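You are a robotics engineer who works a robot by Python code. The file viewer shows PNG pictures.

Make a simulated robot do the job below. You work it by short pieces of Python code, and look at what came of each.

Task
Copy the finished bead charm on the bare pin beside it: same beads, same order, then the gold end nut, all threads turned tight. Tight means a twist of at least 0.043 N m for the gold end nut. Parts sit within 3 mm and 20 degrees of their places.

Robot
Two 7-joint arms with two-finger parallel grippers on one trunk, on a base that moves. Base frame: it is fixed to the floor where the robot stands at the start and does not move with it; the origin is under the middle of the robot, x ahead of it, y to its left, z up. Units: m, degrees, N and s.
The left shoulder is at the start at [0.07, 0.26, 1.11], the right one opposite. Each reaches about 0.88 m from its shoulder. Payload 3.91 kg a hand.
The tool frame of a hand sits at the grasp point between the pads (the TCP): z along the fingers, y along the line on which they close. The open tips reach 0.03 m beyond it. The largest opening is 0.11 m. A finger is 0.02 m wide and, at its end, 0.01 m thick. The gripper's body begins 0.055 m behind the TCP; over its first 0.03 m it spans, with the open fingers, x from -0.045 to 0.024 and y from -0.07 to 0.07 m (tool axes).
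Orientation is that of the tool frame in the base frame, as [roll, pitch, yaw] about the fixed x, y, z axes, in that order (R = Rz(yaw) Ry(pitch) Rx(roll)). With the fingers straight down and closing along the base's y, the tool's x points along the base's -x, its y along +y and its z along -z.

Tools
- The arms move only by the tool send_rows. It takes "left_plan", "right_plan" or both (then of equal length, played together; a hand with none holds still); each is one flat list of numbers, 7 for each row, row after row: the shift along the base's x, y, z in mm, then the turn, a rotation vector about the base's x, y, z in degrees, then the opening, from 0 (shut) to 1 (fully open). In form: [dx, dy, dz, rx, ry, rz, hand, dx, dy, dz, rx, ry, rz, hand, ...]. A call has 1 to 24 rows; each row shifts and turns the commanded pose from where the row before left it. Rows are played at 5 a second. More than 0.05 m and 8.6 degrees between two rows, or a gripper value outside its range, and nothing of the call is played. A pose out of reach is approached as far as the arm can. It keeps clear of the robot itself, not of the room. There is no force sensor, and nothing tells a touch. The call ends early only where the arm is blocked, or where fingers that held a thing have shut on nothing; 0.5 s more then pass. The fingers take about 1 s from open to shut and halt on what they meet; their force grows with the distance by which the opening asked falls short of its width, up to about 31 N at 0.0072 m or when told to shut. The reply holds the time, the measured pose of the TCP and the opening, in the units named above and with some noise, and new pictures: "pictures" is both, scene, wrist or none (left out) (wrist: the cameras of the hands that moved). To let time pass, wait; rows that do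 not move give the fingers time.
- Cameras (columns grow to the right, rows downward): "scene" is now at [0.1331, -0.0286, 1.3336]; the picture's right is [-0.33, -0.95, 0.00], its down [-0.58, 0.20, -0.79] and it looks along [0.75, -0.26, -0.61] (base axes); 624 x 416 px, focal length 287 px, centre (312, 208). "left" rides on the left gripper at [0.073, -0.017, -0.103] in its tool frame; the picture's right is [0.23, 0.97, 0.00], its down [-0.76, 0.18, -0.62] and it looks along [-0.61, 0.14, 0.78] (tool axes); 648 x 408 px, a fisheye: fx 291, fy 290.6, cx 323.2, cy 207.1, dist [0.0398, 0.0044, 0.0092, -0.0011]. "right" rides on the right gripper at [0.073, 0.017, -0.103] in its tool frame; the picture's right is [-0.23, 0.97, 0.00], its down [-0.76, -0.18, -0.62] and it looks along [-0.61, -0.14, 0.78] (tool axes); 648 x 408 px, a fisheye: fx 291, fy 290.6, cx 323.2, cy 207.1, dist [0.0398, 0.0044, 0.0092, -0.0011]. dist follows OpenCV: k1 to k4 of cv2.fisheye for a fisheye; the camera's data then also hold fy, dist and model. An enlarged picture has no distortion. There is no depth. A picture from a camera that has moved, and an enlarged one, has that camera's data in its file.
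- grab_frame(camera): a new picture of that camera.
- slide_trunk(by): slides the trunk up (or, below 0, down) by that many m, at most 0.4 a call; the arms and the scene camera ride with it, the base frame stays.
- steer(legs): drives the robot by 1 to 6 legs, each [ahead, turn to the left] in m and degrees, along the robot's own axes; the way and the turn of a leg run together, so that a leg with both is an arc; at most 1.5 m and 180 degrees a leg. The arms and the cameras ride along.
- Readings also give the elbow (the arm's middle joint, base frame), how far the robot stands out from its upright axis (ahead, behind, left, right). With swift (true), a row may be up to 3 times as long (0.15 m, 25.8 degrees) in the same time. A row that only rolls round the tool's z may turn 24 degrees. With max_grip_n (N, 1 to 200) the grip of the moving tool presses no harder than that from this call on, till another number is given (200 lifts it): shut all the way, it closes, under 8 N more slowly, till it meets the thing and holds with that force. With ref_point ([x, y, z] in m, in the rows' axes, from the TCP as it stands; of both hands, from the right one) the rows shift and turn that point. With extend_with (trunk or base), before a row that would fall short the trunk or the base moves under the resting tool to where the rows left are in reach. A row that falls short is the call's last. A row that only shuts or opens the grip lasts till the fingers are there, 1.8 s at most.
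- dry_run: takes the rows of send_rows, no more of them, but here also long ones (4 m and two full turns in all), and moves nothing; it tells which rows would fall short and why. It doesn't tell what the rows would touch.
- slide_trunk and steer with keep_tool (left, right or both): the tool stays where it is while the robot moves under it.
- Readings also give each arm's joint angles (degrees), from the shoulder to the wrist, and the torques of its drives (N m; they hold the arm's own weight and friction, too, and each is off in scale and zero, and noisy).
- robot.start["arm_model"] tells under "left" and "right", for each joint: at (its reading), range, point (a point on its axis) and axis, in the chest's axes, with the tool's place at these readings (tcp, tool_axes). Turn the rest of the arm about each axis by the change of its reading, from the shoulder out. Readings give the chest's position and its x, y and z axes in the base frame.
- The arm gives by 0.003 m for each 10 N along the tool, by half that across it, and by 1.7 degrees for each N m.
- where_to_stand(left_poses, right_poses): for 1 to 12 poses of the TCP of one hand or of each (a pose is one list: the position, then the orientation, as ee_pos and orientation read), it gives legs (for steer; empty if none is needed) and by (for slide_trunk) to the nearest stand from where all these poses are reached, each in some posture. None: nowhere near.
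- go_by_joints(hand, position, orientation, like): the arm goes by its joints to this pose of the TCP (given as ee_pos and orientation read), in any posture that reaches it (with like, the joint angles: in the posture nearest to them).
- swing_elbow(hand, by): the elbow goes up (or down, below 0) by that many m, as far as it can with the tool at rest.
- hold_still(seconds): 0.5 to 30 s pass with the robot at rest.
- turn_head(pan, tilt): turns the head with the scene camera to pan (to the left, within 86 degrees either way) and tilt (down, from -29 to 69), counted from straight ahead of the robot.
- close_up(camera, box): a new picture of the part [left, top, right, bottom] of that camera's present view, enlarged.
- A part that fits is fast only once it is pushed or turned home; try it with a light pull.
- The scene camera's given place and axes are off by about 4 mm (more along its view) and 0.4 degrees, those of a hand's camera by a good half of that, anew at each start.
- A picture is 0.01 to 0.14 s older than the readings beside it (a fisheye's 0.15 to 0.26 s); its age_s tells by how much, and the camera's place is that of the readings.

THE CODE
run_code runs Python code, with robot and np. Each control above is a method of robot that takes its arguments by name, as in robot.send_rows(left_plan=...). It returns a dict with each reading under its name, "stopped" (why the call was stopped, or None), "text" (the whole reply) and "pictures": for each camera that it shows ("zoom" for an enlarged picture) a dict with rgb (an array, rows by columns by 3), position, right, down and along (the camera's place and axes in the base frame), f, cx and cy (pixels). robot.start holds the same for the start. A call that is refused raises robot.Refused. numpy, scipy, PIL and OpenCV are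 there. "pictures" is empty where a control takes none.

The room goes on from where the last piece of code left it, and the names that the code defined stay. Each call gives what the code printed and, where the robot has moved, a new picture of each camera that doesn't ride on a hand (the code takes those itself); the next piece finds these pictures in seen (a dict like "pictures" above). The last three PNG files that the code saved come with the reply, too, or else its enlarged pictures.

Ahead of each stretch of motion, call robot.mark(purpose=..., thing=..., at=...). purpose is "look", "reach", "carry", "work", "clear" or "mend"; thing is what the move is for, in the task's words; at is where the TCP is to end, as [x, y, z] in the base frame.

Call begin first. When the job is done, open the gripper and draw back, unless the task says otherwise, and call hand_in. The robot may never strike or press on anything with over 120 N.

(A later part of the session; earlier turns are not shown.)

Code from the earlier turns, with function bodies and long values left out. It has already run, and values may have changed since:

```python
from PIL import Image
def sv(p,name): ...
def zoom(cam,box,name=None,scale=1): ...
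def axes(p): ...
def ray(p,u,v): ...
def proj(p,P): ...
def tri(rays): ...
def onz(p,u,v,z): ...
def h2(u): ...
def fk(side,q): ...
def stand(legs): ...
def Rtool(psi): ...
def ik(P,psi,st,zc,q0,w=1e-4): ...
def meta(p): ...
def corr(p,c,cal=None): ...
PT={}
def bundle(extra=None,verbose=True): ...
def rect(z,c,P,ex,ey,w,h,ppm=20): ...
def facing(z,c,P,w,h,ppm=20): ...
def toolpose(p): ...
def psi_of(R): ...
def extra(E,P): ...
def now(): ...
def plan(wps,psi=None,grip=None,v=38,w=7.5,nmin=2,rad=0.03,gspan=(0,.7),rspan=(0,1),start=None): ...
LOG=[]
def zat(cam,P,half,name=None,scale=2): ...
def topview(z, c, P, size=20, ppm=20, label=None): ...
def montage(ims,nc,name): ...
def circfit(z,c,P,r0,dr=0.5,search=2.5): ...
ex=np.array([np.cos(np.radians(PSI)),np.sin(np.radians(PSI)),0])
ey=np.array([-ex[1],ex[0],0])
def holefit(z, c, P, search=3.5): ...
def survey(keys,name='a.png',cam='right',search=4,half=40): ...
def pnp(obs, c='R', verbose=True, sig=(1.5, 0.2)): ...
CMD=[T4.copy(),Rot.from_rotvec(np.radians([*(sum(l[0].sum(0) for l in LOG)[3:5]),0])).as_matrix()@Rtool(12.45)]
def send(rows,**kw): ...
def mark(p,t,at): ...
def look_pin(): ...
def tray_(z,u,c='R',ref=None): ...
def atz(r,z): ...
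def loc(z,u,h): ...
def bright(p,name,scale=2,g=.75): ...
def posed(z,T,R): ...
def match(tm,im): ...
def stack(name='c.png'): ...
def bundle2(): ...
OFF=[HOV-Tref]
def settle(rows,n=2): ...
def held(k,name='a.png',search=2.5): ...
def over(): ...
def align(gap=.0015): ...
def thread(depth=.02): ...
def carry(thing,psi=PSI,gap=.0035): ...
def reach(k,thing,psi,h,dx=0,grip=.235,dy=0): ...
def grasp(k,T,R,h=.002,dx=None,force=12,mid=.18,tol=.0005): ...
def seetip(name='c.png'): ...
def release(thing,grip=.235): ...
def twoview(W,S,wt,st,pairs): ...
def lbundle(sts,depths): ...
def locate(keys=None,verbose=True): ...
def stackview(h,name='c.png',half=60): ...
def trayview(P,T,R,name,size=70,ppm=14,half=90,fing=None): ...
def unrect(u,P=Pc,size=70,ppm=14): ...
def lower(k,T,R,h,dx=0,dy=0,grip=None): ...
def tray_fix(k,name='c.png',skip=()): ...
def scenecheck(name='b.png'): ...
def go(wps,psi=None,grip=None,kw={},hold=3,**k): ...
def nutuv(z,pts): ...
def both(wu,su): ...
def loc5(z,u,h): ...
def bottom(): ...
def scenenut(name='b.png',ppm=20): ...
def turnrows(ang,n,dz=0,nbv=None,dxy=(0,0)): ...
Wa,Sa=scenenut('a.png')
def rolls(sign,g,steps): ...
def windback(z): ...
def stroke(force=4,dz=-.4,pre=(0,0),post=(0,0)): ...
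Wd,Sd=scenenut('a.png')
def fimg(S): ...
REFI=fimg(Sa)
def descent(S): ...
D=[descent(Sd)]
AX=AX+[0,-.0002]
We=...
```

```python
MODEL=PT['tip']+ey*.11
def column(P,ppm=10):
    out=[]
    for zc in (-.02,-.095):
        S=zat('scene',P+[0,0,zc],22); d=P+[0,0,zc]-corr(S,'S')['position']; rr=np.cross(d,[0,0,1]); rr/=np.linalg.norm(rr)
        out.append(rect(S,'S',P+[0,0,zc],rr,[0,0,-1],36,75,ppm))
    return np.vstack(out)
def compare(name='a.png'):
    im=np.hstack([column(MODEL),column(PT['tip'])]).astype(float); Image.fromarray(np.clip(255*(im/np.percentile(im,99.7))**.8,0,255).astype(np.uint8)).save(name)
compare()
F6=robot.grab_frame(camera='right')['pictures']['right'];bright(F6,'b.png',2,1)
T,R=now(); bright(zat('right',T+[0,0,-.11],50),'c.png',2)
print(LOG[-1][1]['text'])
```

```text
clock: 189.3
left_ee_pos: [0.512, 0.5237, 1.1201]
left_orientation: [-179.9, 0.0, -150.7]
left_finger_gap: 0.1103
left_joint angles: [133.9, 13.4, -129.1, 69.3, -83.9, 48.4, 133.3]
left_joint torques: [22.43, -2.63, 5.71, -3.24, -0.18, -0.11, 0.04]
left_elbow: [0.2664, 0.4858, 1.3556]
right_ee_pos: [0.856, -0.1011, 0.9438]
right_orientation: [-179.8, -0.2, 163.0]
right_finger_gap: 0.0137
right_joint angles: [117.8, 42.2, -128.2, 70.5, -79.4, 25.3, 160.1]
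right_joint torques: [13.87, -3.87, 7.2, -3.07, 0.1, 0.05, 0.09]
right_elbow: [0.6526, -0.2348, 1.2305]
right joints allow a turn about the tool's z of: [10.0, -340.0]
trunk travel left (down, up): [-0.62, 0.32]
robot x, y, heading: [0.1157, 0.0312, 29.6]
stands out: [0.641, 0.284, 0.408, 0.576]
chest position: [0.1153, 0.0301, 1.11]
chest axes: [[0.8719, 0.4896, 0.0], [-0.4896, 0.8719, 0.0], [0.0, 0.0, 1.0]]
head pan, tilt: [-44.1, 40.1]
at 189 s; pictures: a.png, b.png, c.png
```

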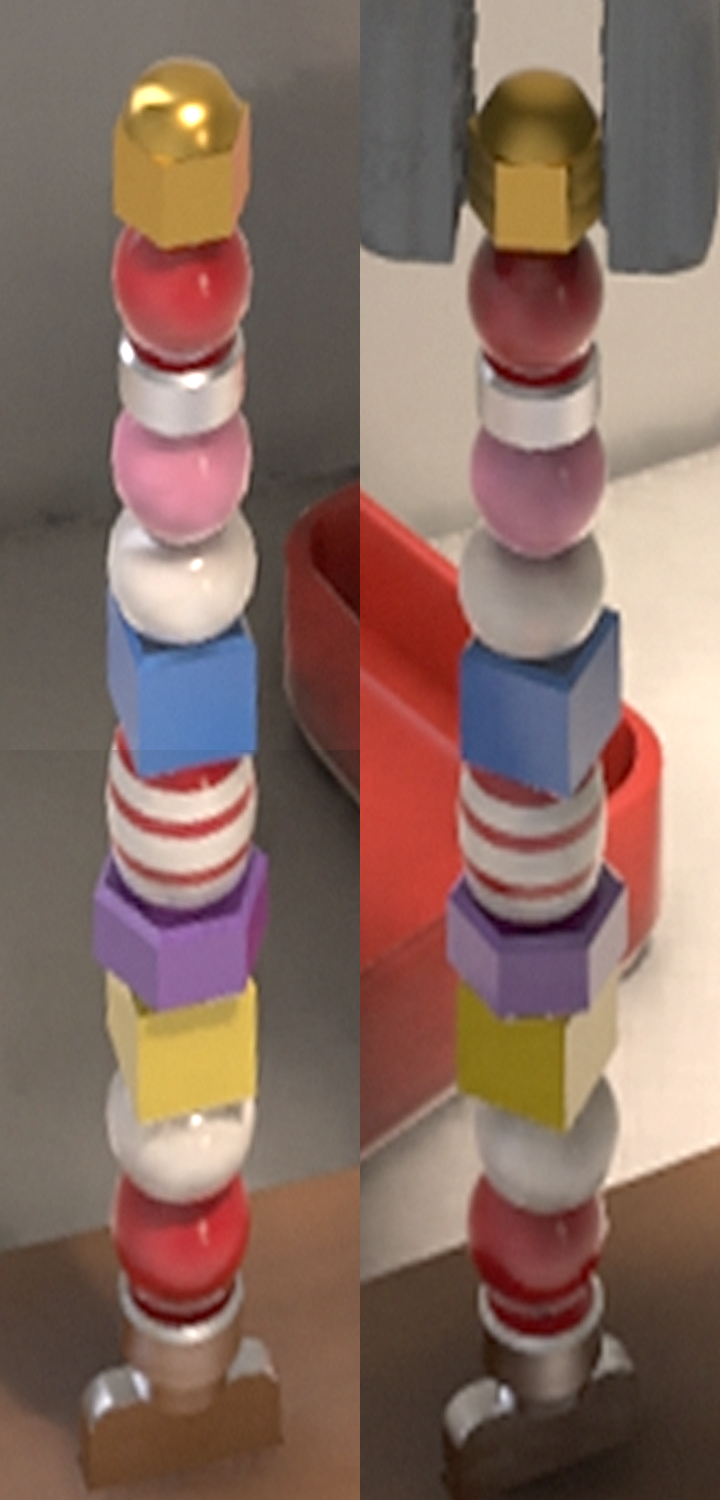

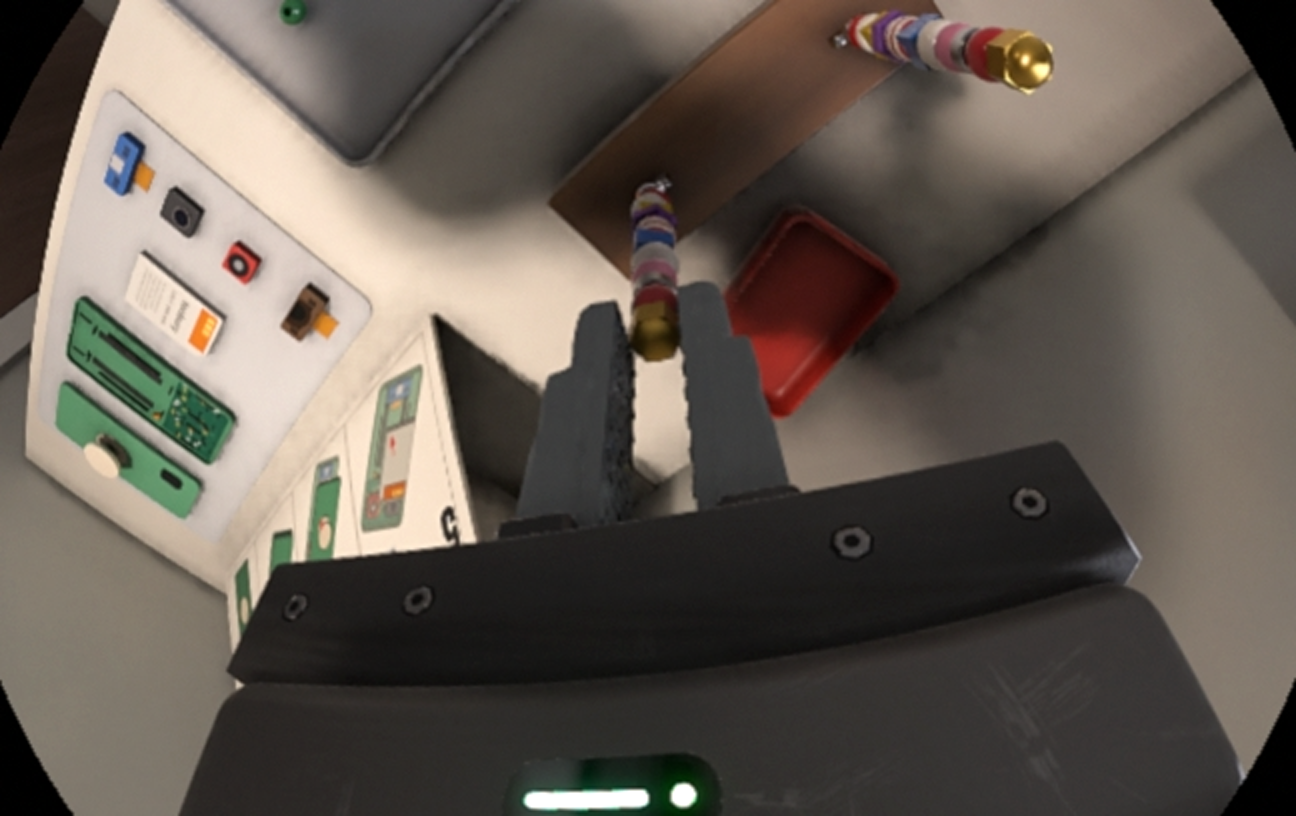

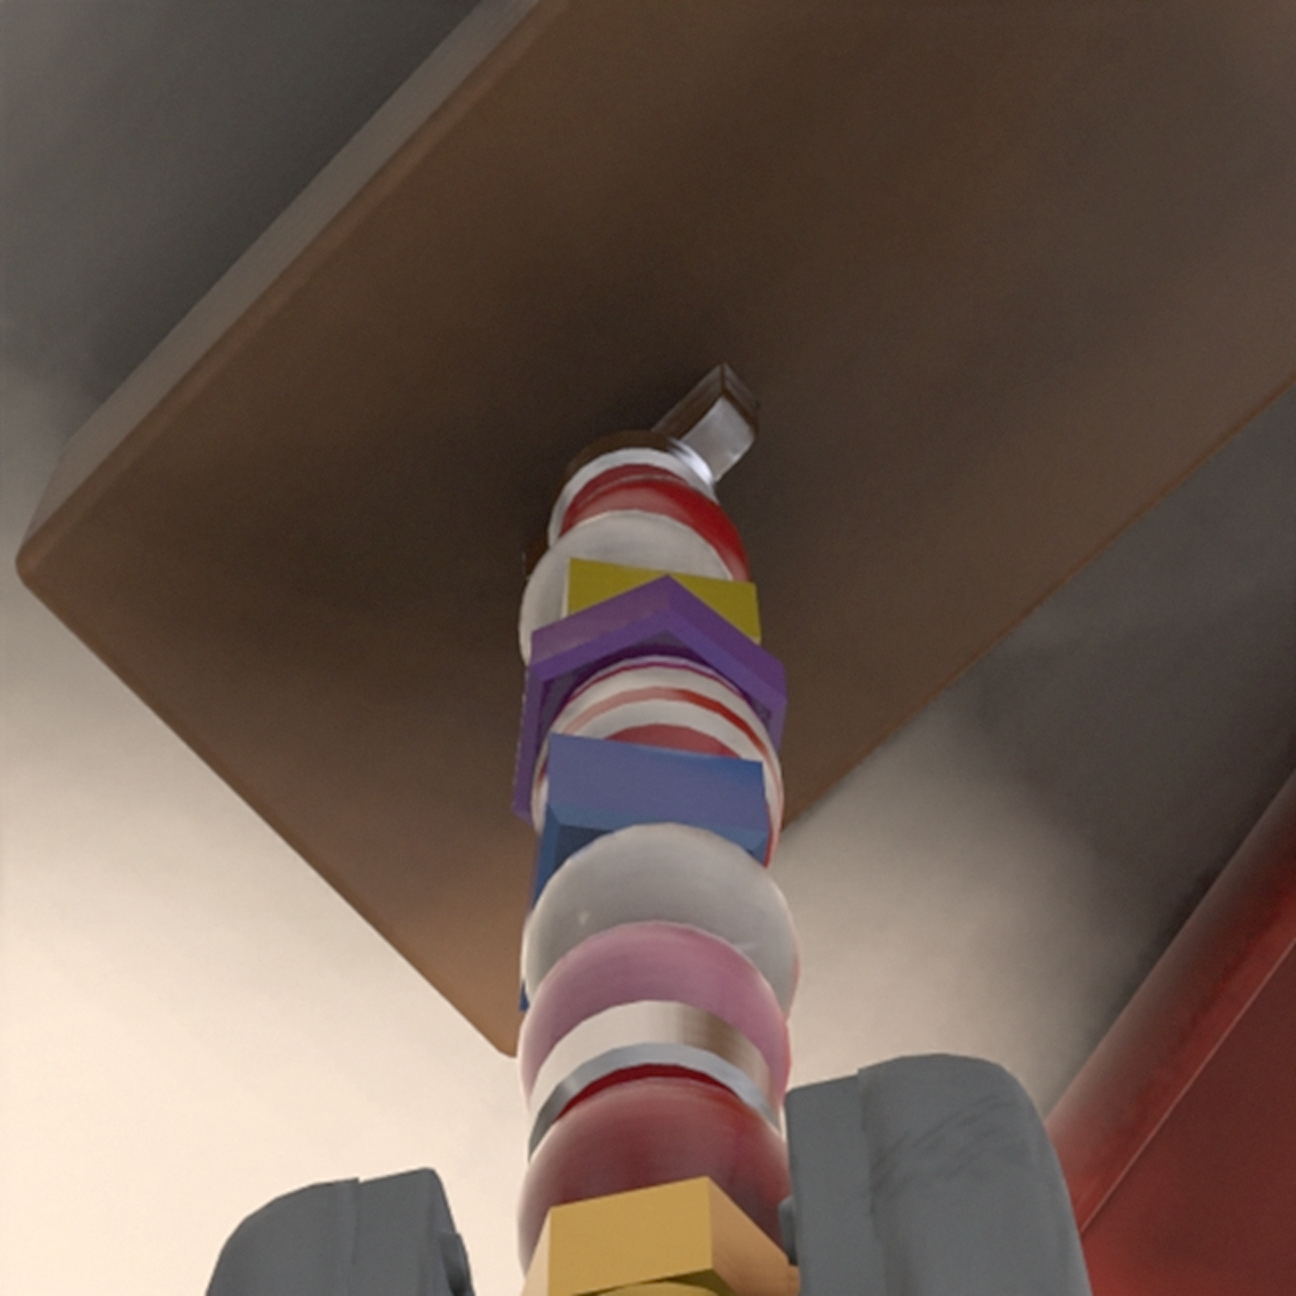

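```python
def yawof(W,pts,z=.022,mod=60):
    P=np.array([atz(tray_(W,((u[0]-800+.5)*648/800-.5,(u[1]+.5)*648/800-.5)),z) for u in pts]); c=P.mean(0); V=(CMD[1]@(P-c).T).T
    a=np.arctan2(V[:,1],V[:,0]); y=np.degrees(np.angle(np.exp(1j*a*360/mod).mean()))*mod/360
    print('centre',c*1000,'r',np.linalg.norm(V,axis=1).mean()*1000,'vertex heading',y); return y
y=yawof(We,[(1116,390),(1239,373),(1312,455),(1280,555),(1165,576),(1085,500)])
mark('work','gold end nut',CMD[0])
back=y+17.4; print(back)
rows=[[0,0,0,0,0,0,.19]]+[[0,-.1,.05,0,0,back/4,.19]]*4+[[0,0,0,0,0,0,.19],[0,0,0,0,0,0,0]]
r=send(rows,max_grip_n=7); TQ0=[r['right_joint torques'][6]]
r=send([[0,0,0,0,0,-2.5,0]]*6+[[0,0,0,0,0,0,0]]*2); TQ=[r['right_joint torques'][6]]
Wf,Sf=scenenut('a.png'); compare('b.png')
```

```text
centre [ 0.4862  0.0989 22.    ] r 6.946770938371835 vertex heading 11.625875436339733
29.02587543633973
rows 7 stop None t 192.3 CMD [ 0.8549 -0.1042  0.9451] 11.6 cam-cmd [ 1.1  1.9 -2.8] psi 12.00 tilt [-0.2  -0.14] ee-cmd [-0.4  2.1 -1.6] gap 0.0119 
   q [119.7, 41.4, -133.1, 72.1, -75.8, 27.6, 133.0] tq [15.17, -4.15, 7.9, -4.1, 0.04, 0.15, 0.08] chest z 1.1115
rows 8 stop None t 194.0 CMD [ 0.8549 -0.1042  0.9451] -3.4 cam-cmd [ 2.4  2.2 -1.9] psi -2.70 tilt [-0.21 -0.07] ee-cmd [ 2.2  2.7 -1.7] gap 0.0133 
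   q [118.2, 41.9, -129.9, 70.8, -78.2, 26.2, 146.3] tq [14.85, -3.75, 7.62, -3.48, 0.03, 0.07, 0.1] chest z 1.1115
at 194 s; pictures: scene, a.png, b.png
```

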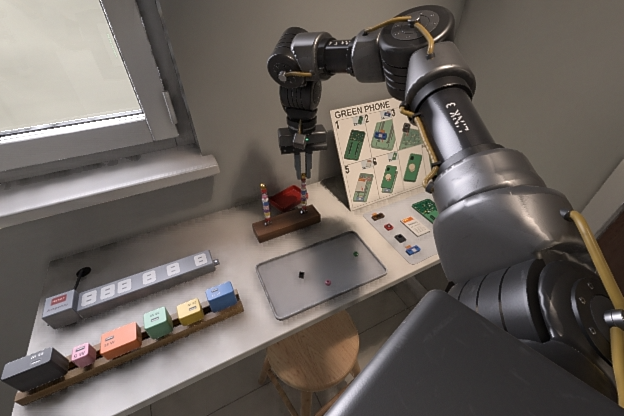

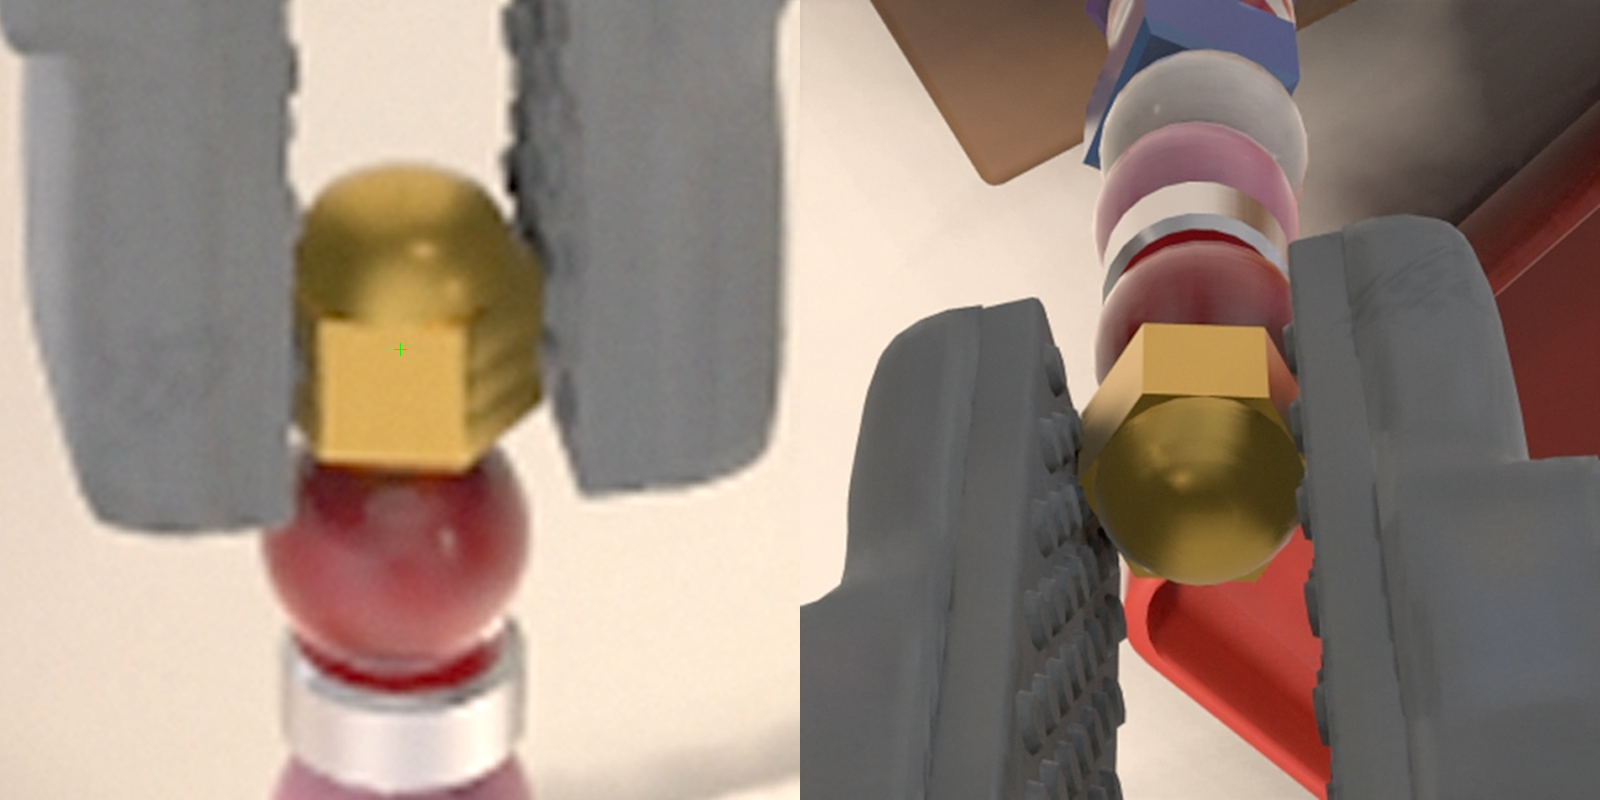

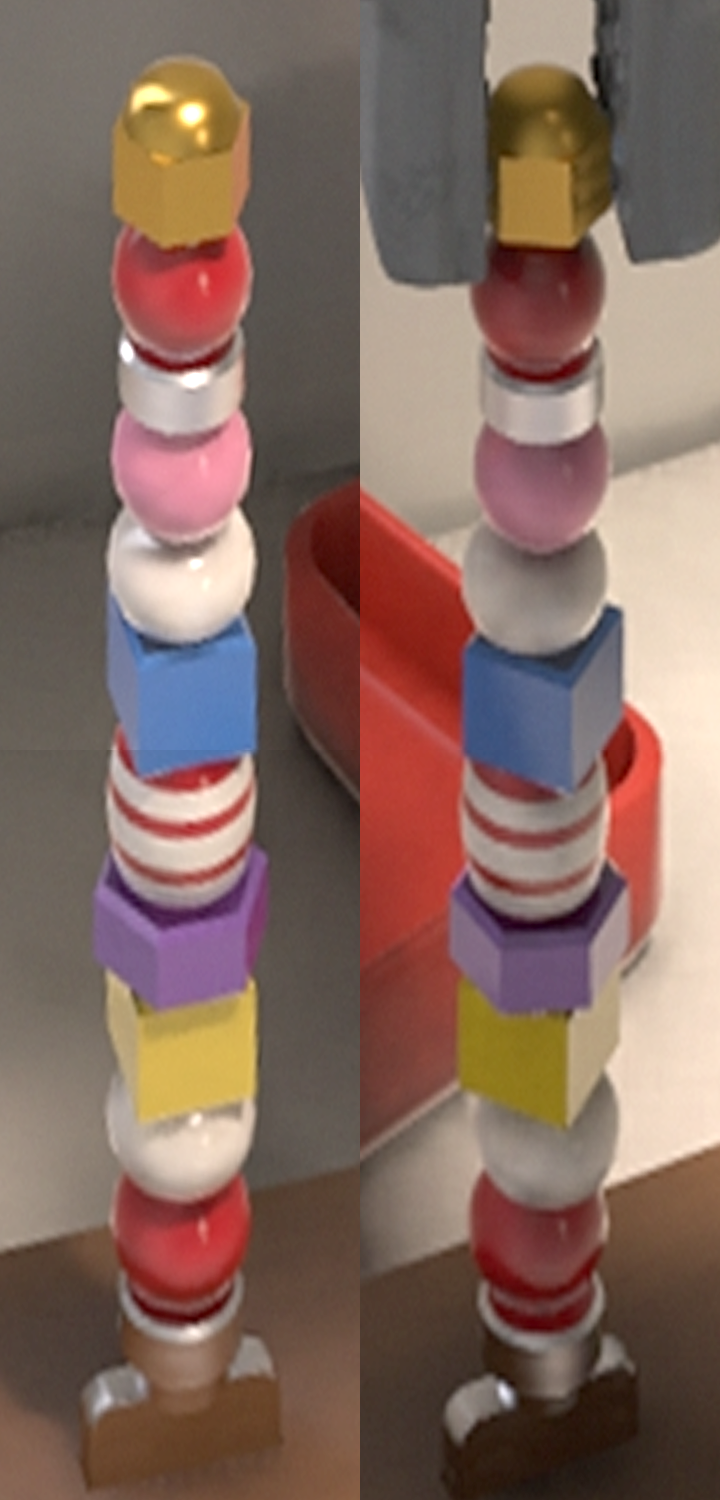

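```python
base=[l[1]['right_joint torques'][6] for l in LOG[:-4]]; print('baseline',np.mean(base),np.std(base))
for i in range(3):
    r=send([[0,0,0,0,0,-1.2,0]]); TQ.append(r['right_joint torques'][6])
print(TQ)
Wg,Sg=scenenut('a.png')
```

```text
baseline 0.092125 0.021546098834823904
rows 1 stop None t 194.5 CMD [ 0.8549 -0.1042  0.9451] -4.6 cam-cmd [ 1.7  2.6 -2.3] psi -4.06 tilt [-0.25 -0.08] ee-cmd [ 2.4  2.7 -1.7] gap 0.0134 
   q [118.1, 42.0, -129.6, 70.7, -78.4, 26.1, 147.5] tq [14.47, -3.8, 7.79, -4.2, -0.03, 0.05, 0.14] chest z 1.1115
rows 1 stop None t 194.9 CMD [ 0.8549 -0.1042  0.9451] -5.8 cam-cmd [ 1.5  2.7 -0.7] psi -5.08 tilt [-0.29 -0.03] ee-cmd [ 2.5  2.7 -1.7] gap 0.0134 
   q [118.0, 42.0, -129.4, 70.5, -78.5, 26.1, 148.4] tq [14.47, -3.53, 7.9, -4.34, -0.01, 0.03, 0.15] chest z 1.1115
rows 1 stop None t 195.6 CMD [ 0.8549 -0.1042  0.9451] -7.0 cam-cmd [ 1.6  2.2 -2. ] psi -6.62 tilt [-0.24 -0.16] ee-cmd [ 2.2  2.8 -1.8] gap 0.0131 
   q [117.9, 42.2, -129.0, 70.8, -78.7, 25.6, 150.1] tq [14.99, -4.34, 7.44, -3.28, -0.03, 0.08, 0.14] chest z 1.1115
[0.1, 0.14, 0.15, 0.14]
at 196 s; pictures: scene, a.png
```

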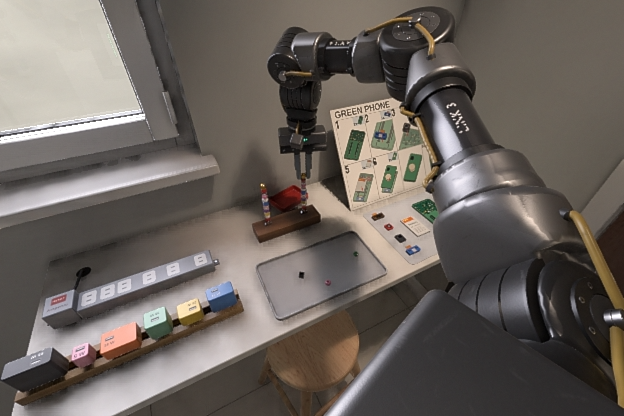

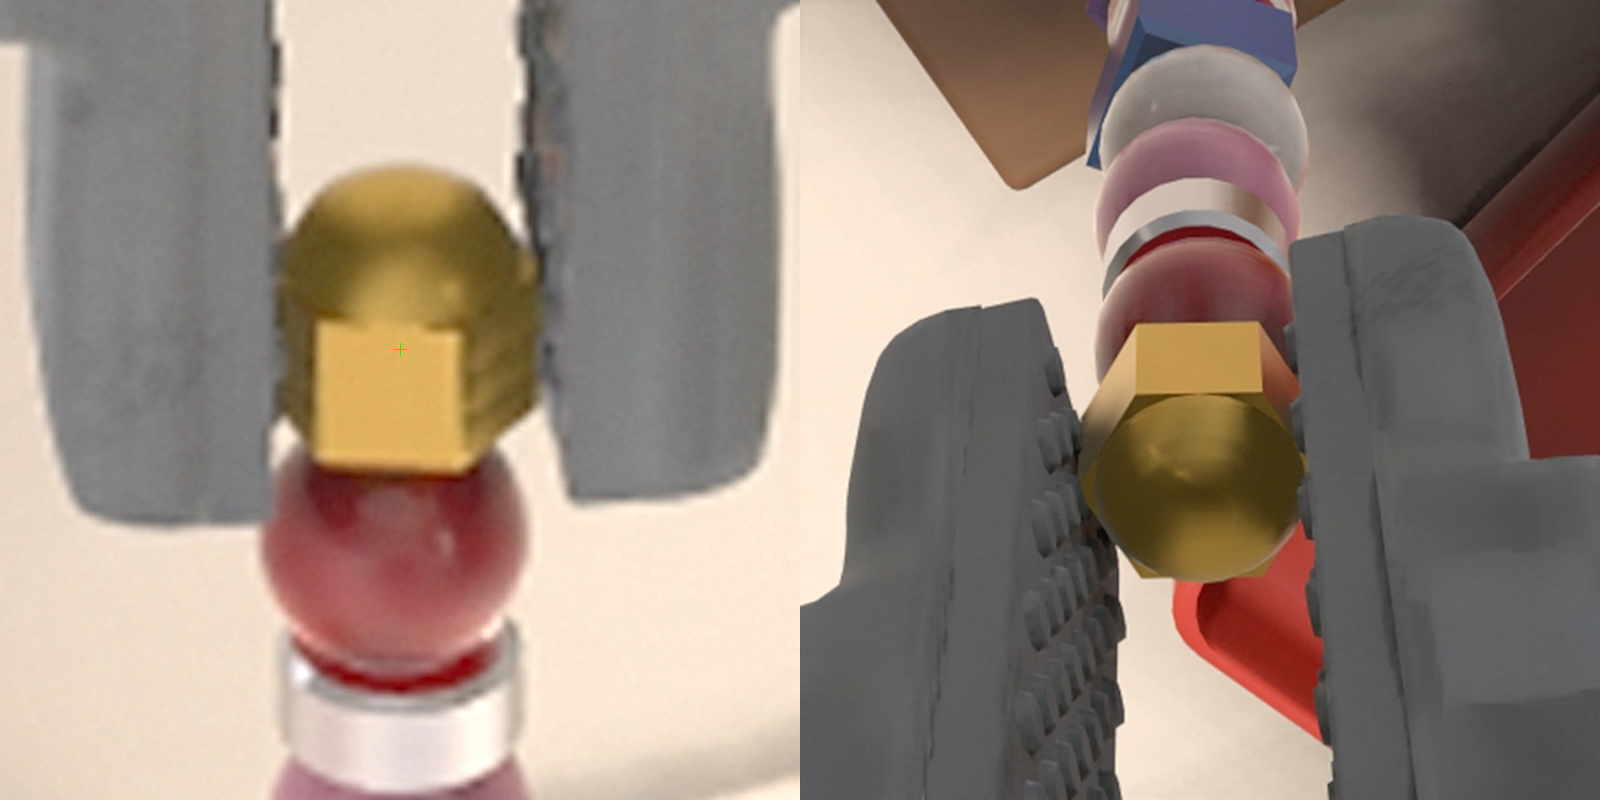

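```python
for i in range(3):
    r=send([[0,0,0,0,0,-1.2,0]],max_grip_n=13); TQ.append(r['right_joint torques'][6])
    if TQ[-1]>.24: break
print(TQ)
Wg,Sg=scenenut('a.png'); compare('b.png')
```

```text
rows 1 stop None t 196.3 CMD [ 0.8549 -0.1042  0.9451] -8.2 cam-cmd [ 2.1  2.2 -1. ] psi -7.65 tilt [-0.06 -0.2 ] ee-cmd [ 1.9  3.  -1.8] gap 0.0129 
   q [117.9, 42.2, -128.7, 71.0, -78.9, 25.3, 151.2] tq [14.42, -3.64, 7.71, -3.44, 0.06, 0.09, 0.14] chest z 1.1115
rows 1 stop None t 196.9 CMD [ 0.8549 -0.1042  0.9451] -9.4 cam-cmd [-0.2  3.6 -2.3] psi -8.91 tilt [-0.06 -0.2 ] ee-cmd [ 0.2  2.6 -1.6] gap 0.013 
   q [117.8, 42.4, -128.3, 71.2, -79.1, 25.0, 152.6] tq [14.86, -3.7, 7.98, -3.38, 0.06, 0.09, 0.17] chest z 1.1115
rows 1 stop None t 197.8 CMD [ 0.8549 -0.1042  0.9451] -10.6 cam-cmd [ 0.7  2.2 -2.1] psi -9.98 tilt [-0.01 -0.33] ee-cmd [ 0.7  2.5 -1.5] gap 0.013 
   q [117.7, 42.4, -128.2, 71.1, -79.2, 25.0, 153.4] tq [15.68, -4.45, 8.2, -3.95, 0.02, 0.11, 0.14] chest z 1.1115
[0.1, 0.14, 0.15, 0.14, 0.14, 0.17, 0.14]
at 198 s; pictures: scene, a.png, b.png
```

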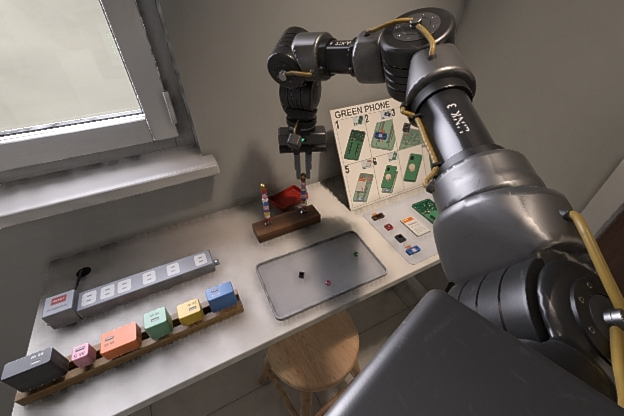

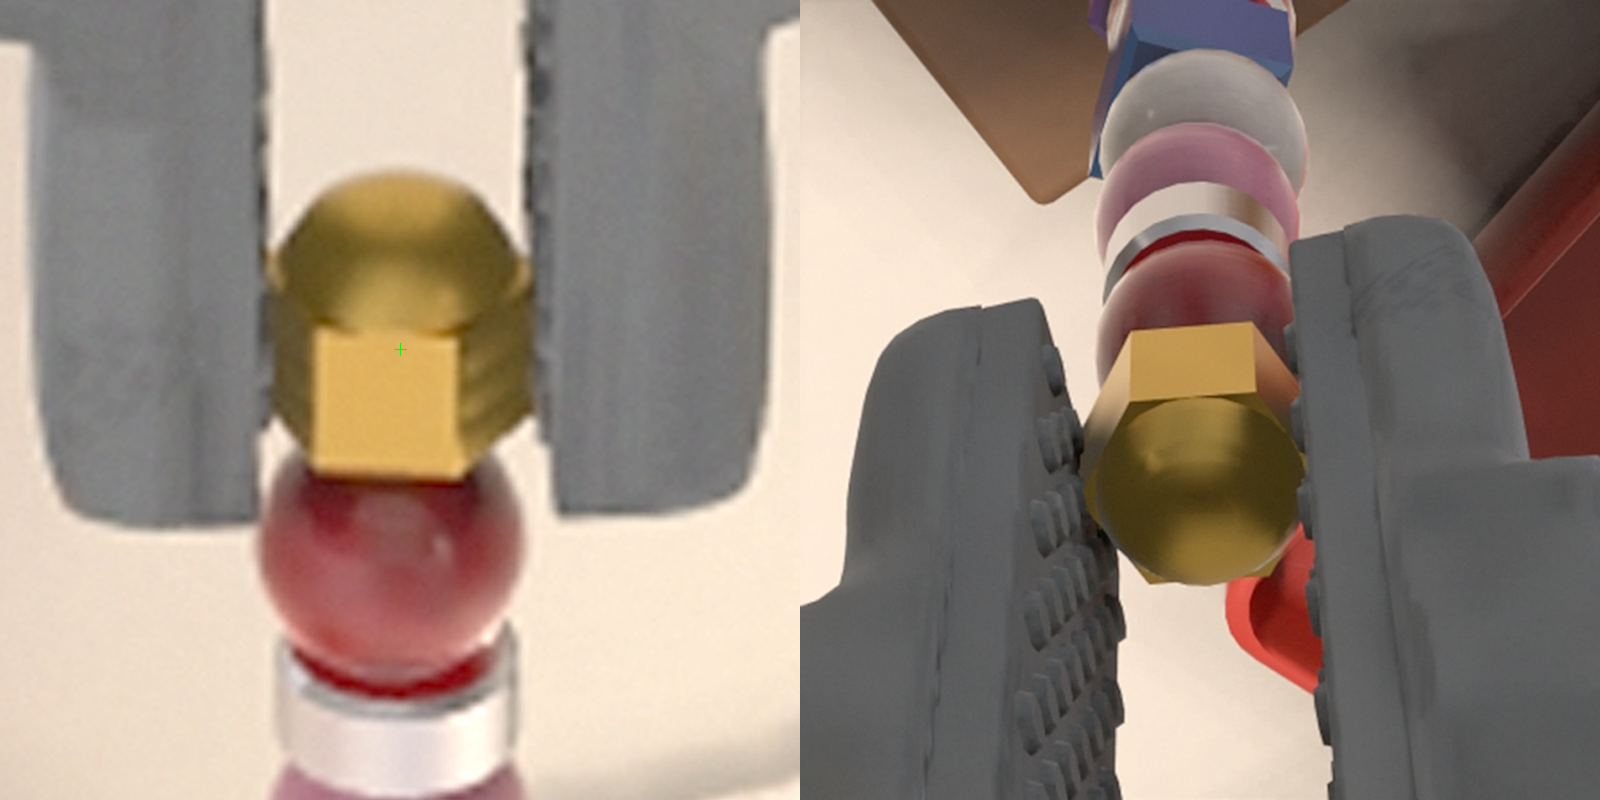

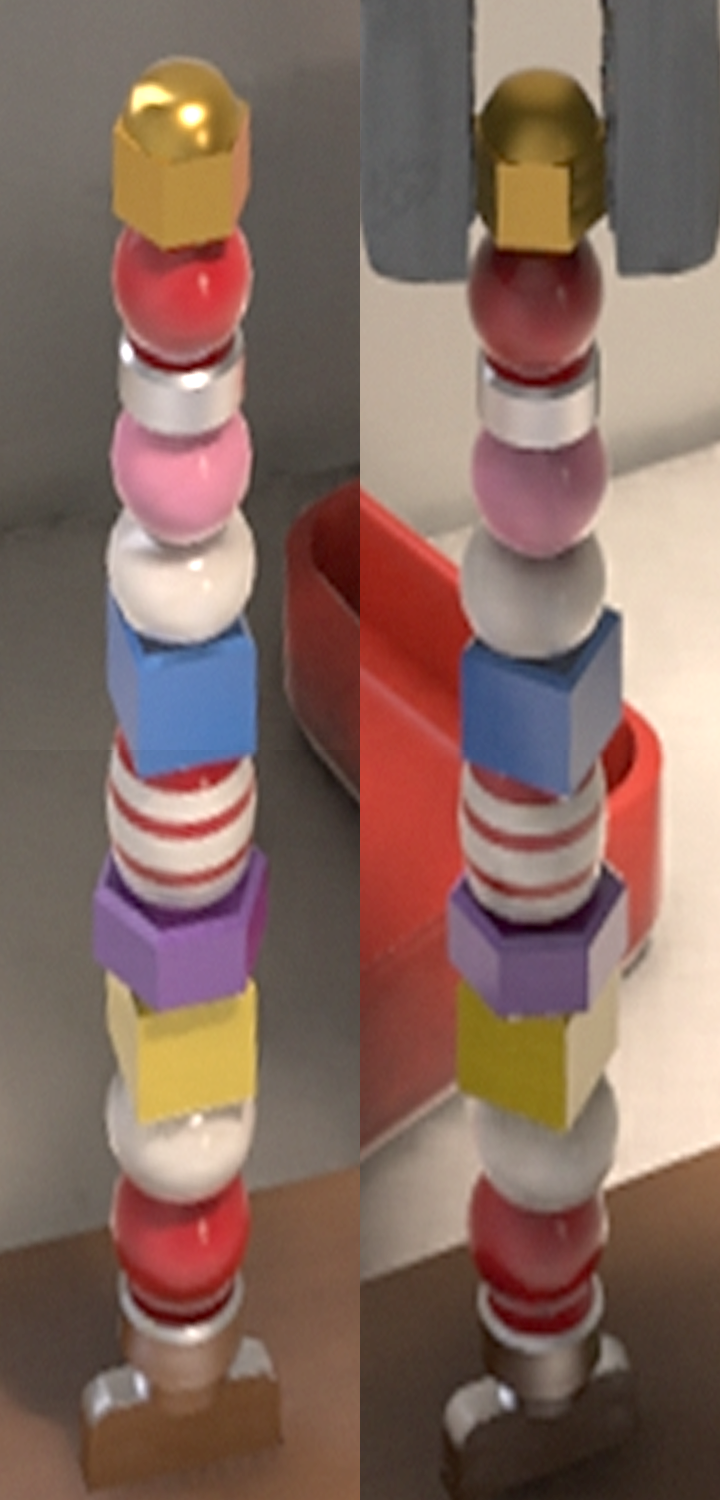

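```python
rows=[[0,0,0,0,0,0,.19]]+[[0,0,0,0,0,22.2/3,.19]]*3+[[0,0,0,0,0,0,.19],[0,0,0,0,0,0,0]]
r=send(rows,max_grip_n=14); TQ2=[r['right_joint torques'][6]]
for a in (3,1.5,1.5):
    r=send([[0,0,0,0,0,-a,0]]); TQ2.append(r['right_joint torques'][6])
    if TQ2[-1]>.23: break
print(TQ2)
Wh,Sh=scenenut('a.png'); compare('b.png')
```

```text
rows 6 stop None t 201.1 CMD [ 0.8549 -0.1042  0.9451] 11.6 cam-cmd [1.3 2.1 0.2] psi 12.01 tilt [-0.22 -0.1 ] ee-cmd [0.2 1.  0. ] gap 0.0115 
   q [120.0, 41.3, -133.4, 72.0, -75.7, 27.9, 133.0] tq [13.36, -4.15, 7.25, -4.2, 0.16, 0.0, 0.11] chest z 1.11
rows 1 stop None t 201.9 CMD [ 0.8549 -0.1042  0.9451] 8.6 cam-cmd [-0.2  1.7 -0.9] psi 9.25 tilt [-0.19 -0.07] ee-cmd [0.1 0.8 0. ] gap 0.0115 
   q [119.7, 41.6, -132.7, 71.9, -76.1, 27.6, 135.4] tq [14.19, -3.77, 7.03, -3.62, 0.06, 0.05, 0.21] chest z 1.11
rows 1 stop None t 202.4 CMD [ 0.8549 -0.1042  0.9451] 7.1 cam-cmd [ 0.4  3.2 -1.9] psi 7.65 tilt [-0.07  0.05] ee-cmd [ 0.1  1.1 -0.1] gap 0.0118 
   q [119.6, 41.6, -132.3, 71.9, -76.4, 27.3, 137.0] tq [13.66, -3.8, 7.33, -4.43, -0.02, 0.03, 0.21] chest z 1.1099
rows 1 stop None t 202.8 CMD [ 0.8549 -0.1042  0.9451] 5.6 cam-cmd [-0.3  3.1 -1.1] psi 6.41 tilt [-0.04 -0.05] ee-cmd [ 0.1  1.3 -0.1] gap 0.0119 
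   q [119.5, 41.7, -132.0, 71.9, -76.6, 27.1, 138.2] tq [13.73, -3.69, 7.42, -4.12, 0.02, 0.02, 0.16] chest z 1.1099
[0.11, 0.21, 0.21, 0.16]
at 203 s; pictures: scene, a.png, b.png
```

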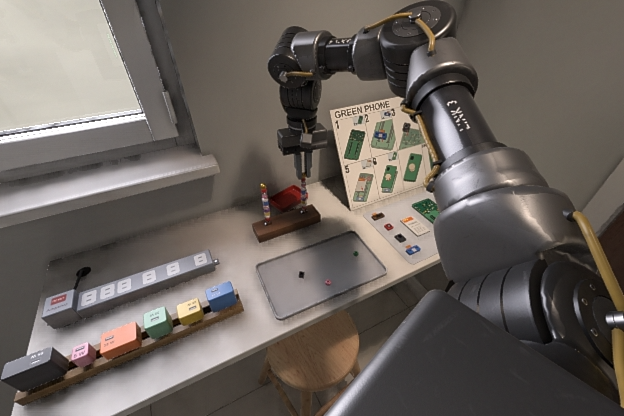

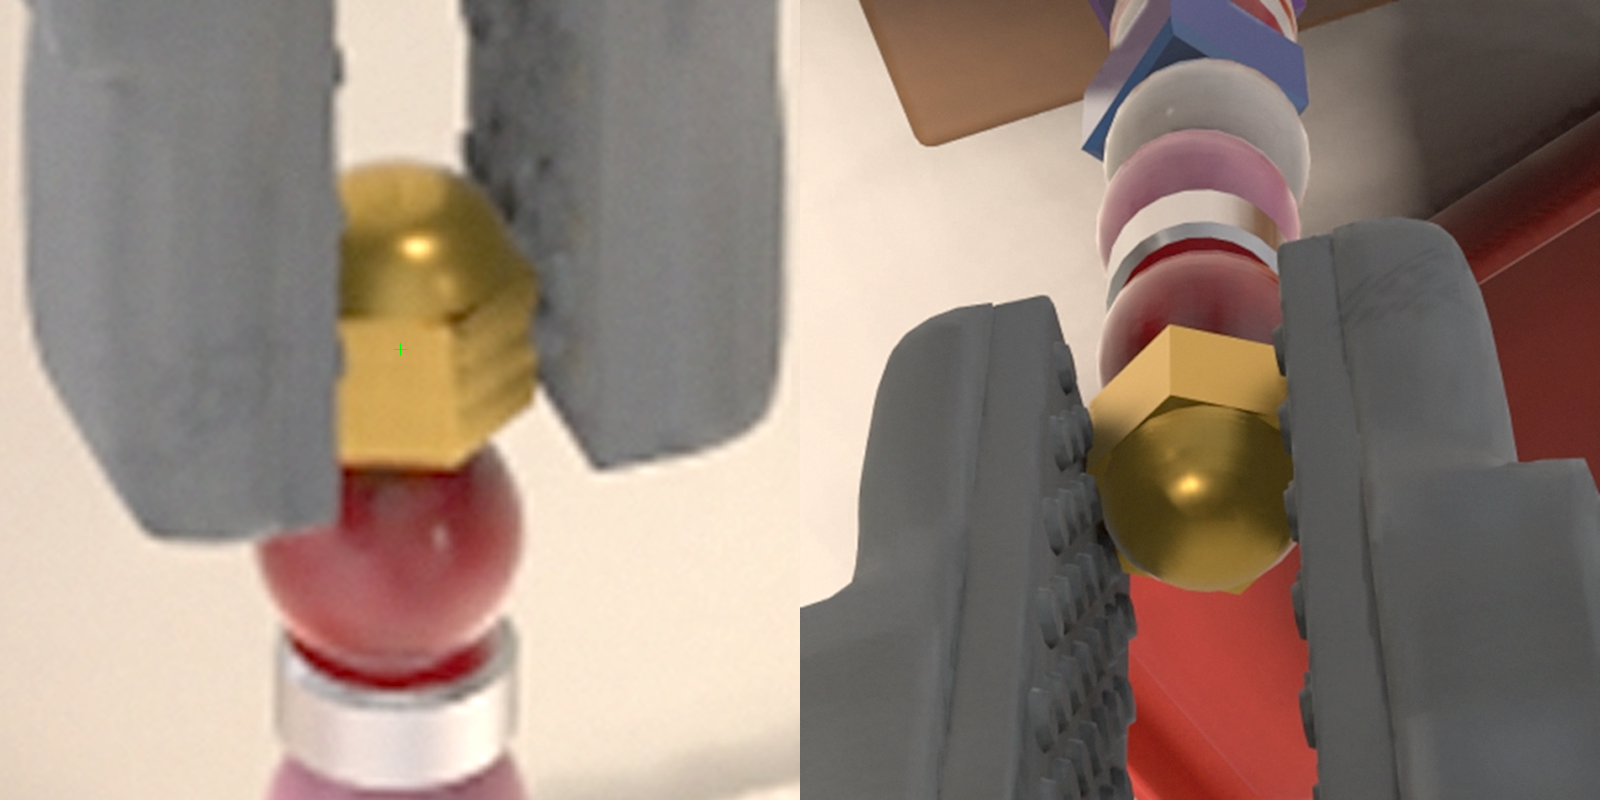

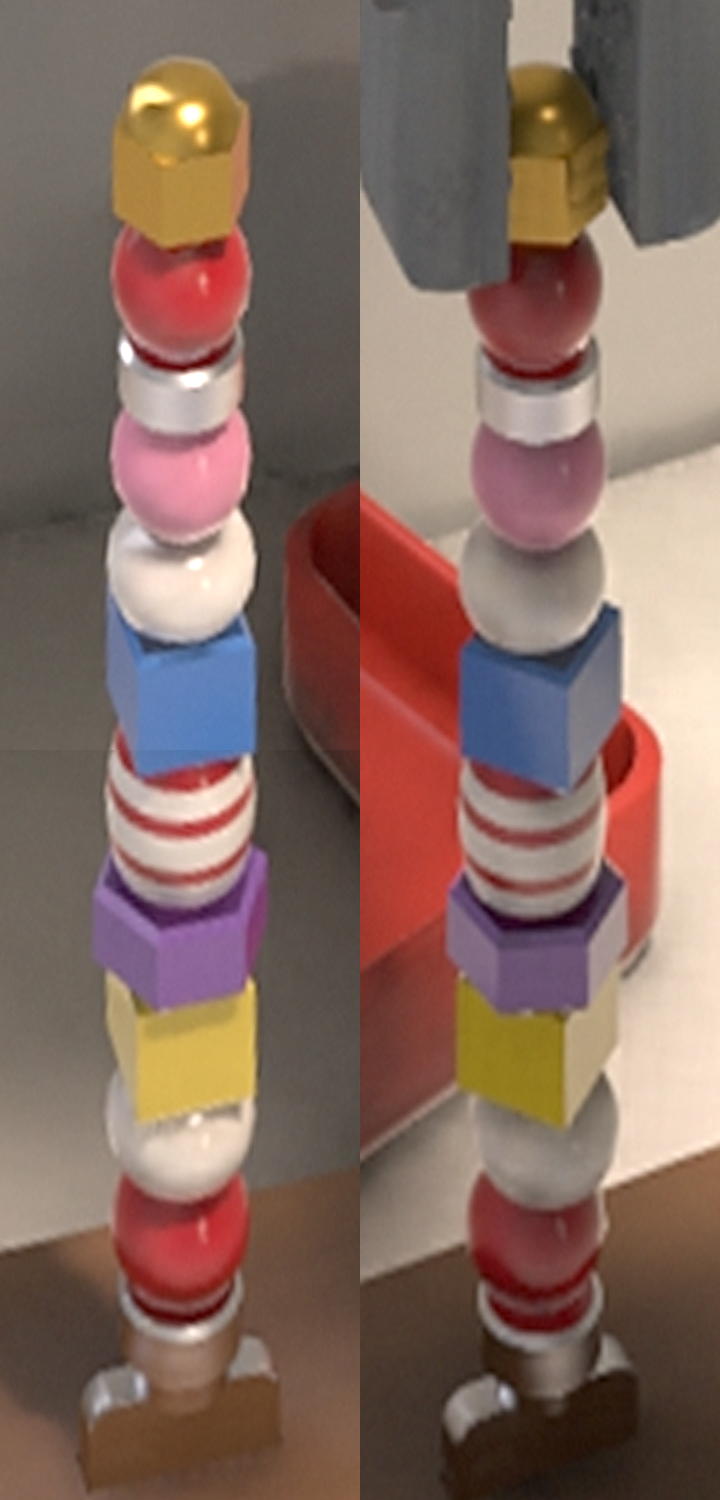

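```python
tg=np.array([.8555,-.1035,.9178-.053+.0302])
mark('mend','blue cube bead',tg)
send([[0,0,0,0,0,0,.25]])
go([tg],20,v=16,hold=3)
T,R=now(); Wk=zat('right',T+R@[0,0,.036],55); bright(Wk,'a.png',2)
Rc=CMD[1]; zp=posed(Wk,CMD[0]-OFF[0],Rc)
ims=[]
for h in (-.045,-.071,-.089):
    im=rect(zp,'R',np.array([0,0,h]),-ey,-ex,26,26,18).astype(float); ims.append(np.clip(255*(im/np.percentile(im,99.5))**.7,0,255).astype(np.uint8))
montage(ims,3,'b.png'); compare('c.png')
```

```text
rows 1 stop None t 203.4 CMD [ 0.8549 -0.1042  0.9451] 5.6 cam-cmd [ 1.   2.1 -1.4] psi 6.00 tilt [ 0.03 -0.22] ee-cmd [ 0.5  1.3 -0.5] gap 0.0279 
   q [119.4, 41.7, -131.9, 71.9, -76.6, 27.0, 138.7] tq [14.69, -4.79, 7.57, -4.42, 0.12, 0.15, 0.05] chest z 1.1099
rows 8 stop None t 205.1 CMD [ 0.8555 -0.1035  0.895 ] 20.0 cam-cmd [ 1.5  2.  -1.3] psi 20.38 tilt [-0.29 -0.19] ee-cmd [ 0.8  1.2 -1.2] gap 0.0279 
   q [114.4, 42.5, -132.7, 73.1, -70.8, 24.5, 126.9] tq [15.48, -3.95, 7.93, -4.16, -0.02, 0.1, 0.1] chest z 1.1099
at 205 s; pictures: scene, a.png, b.png, c.png
```

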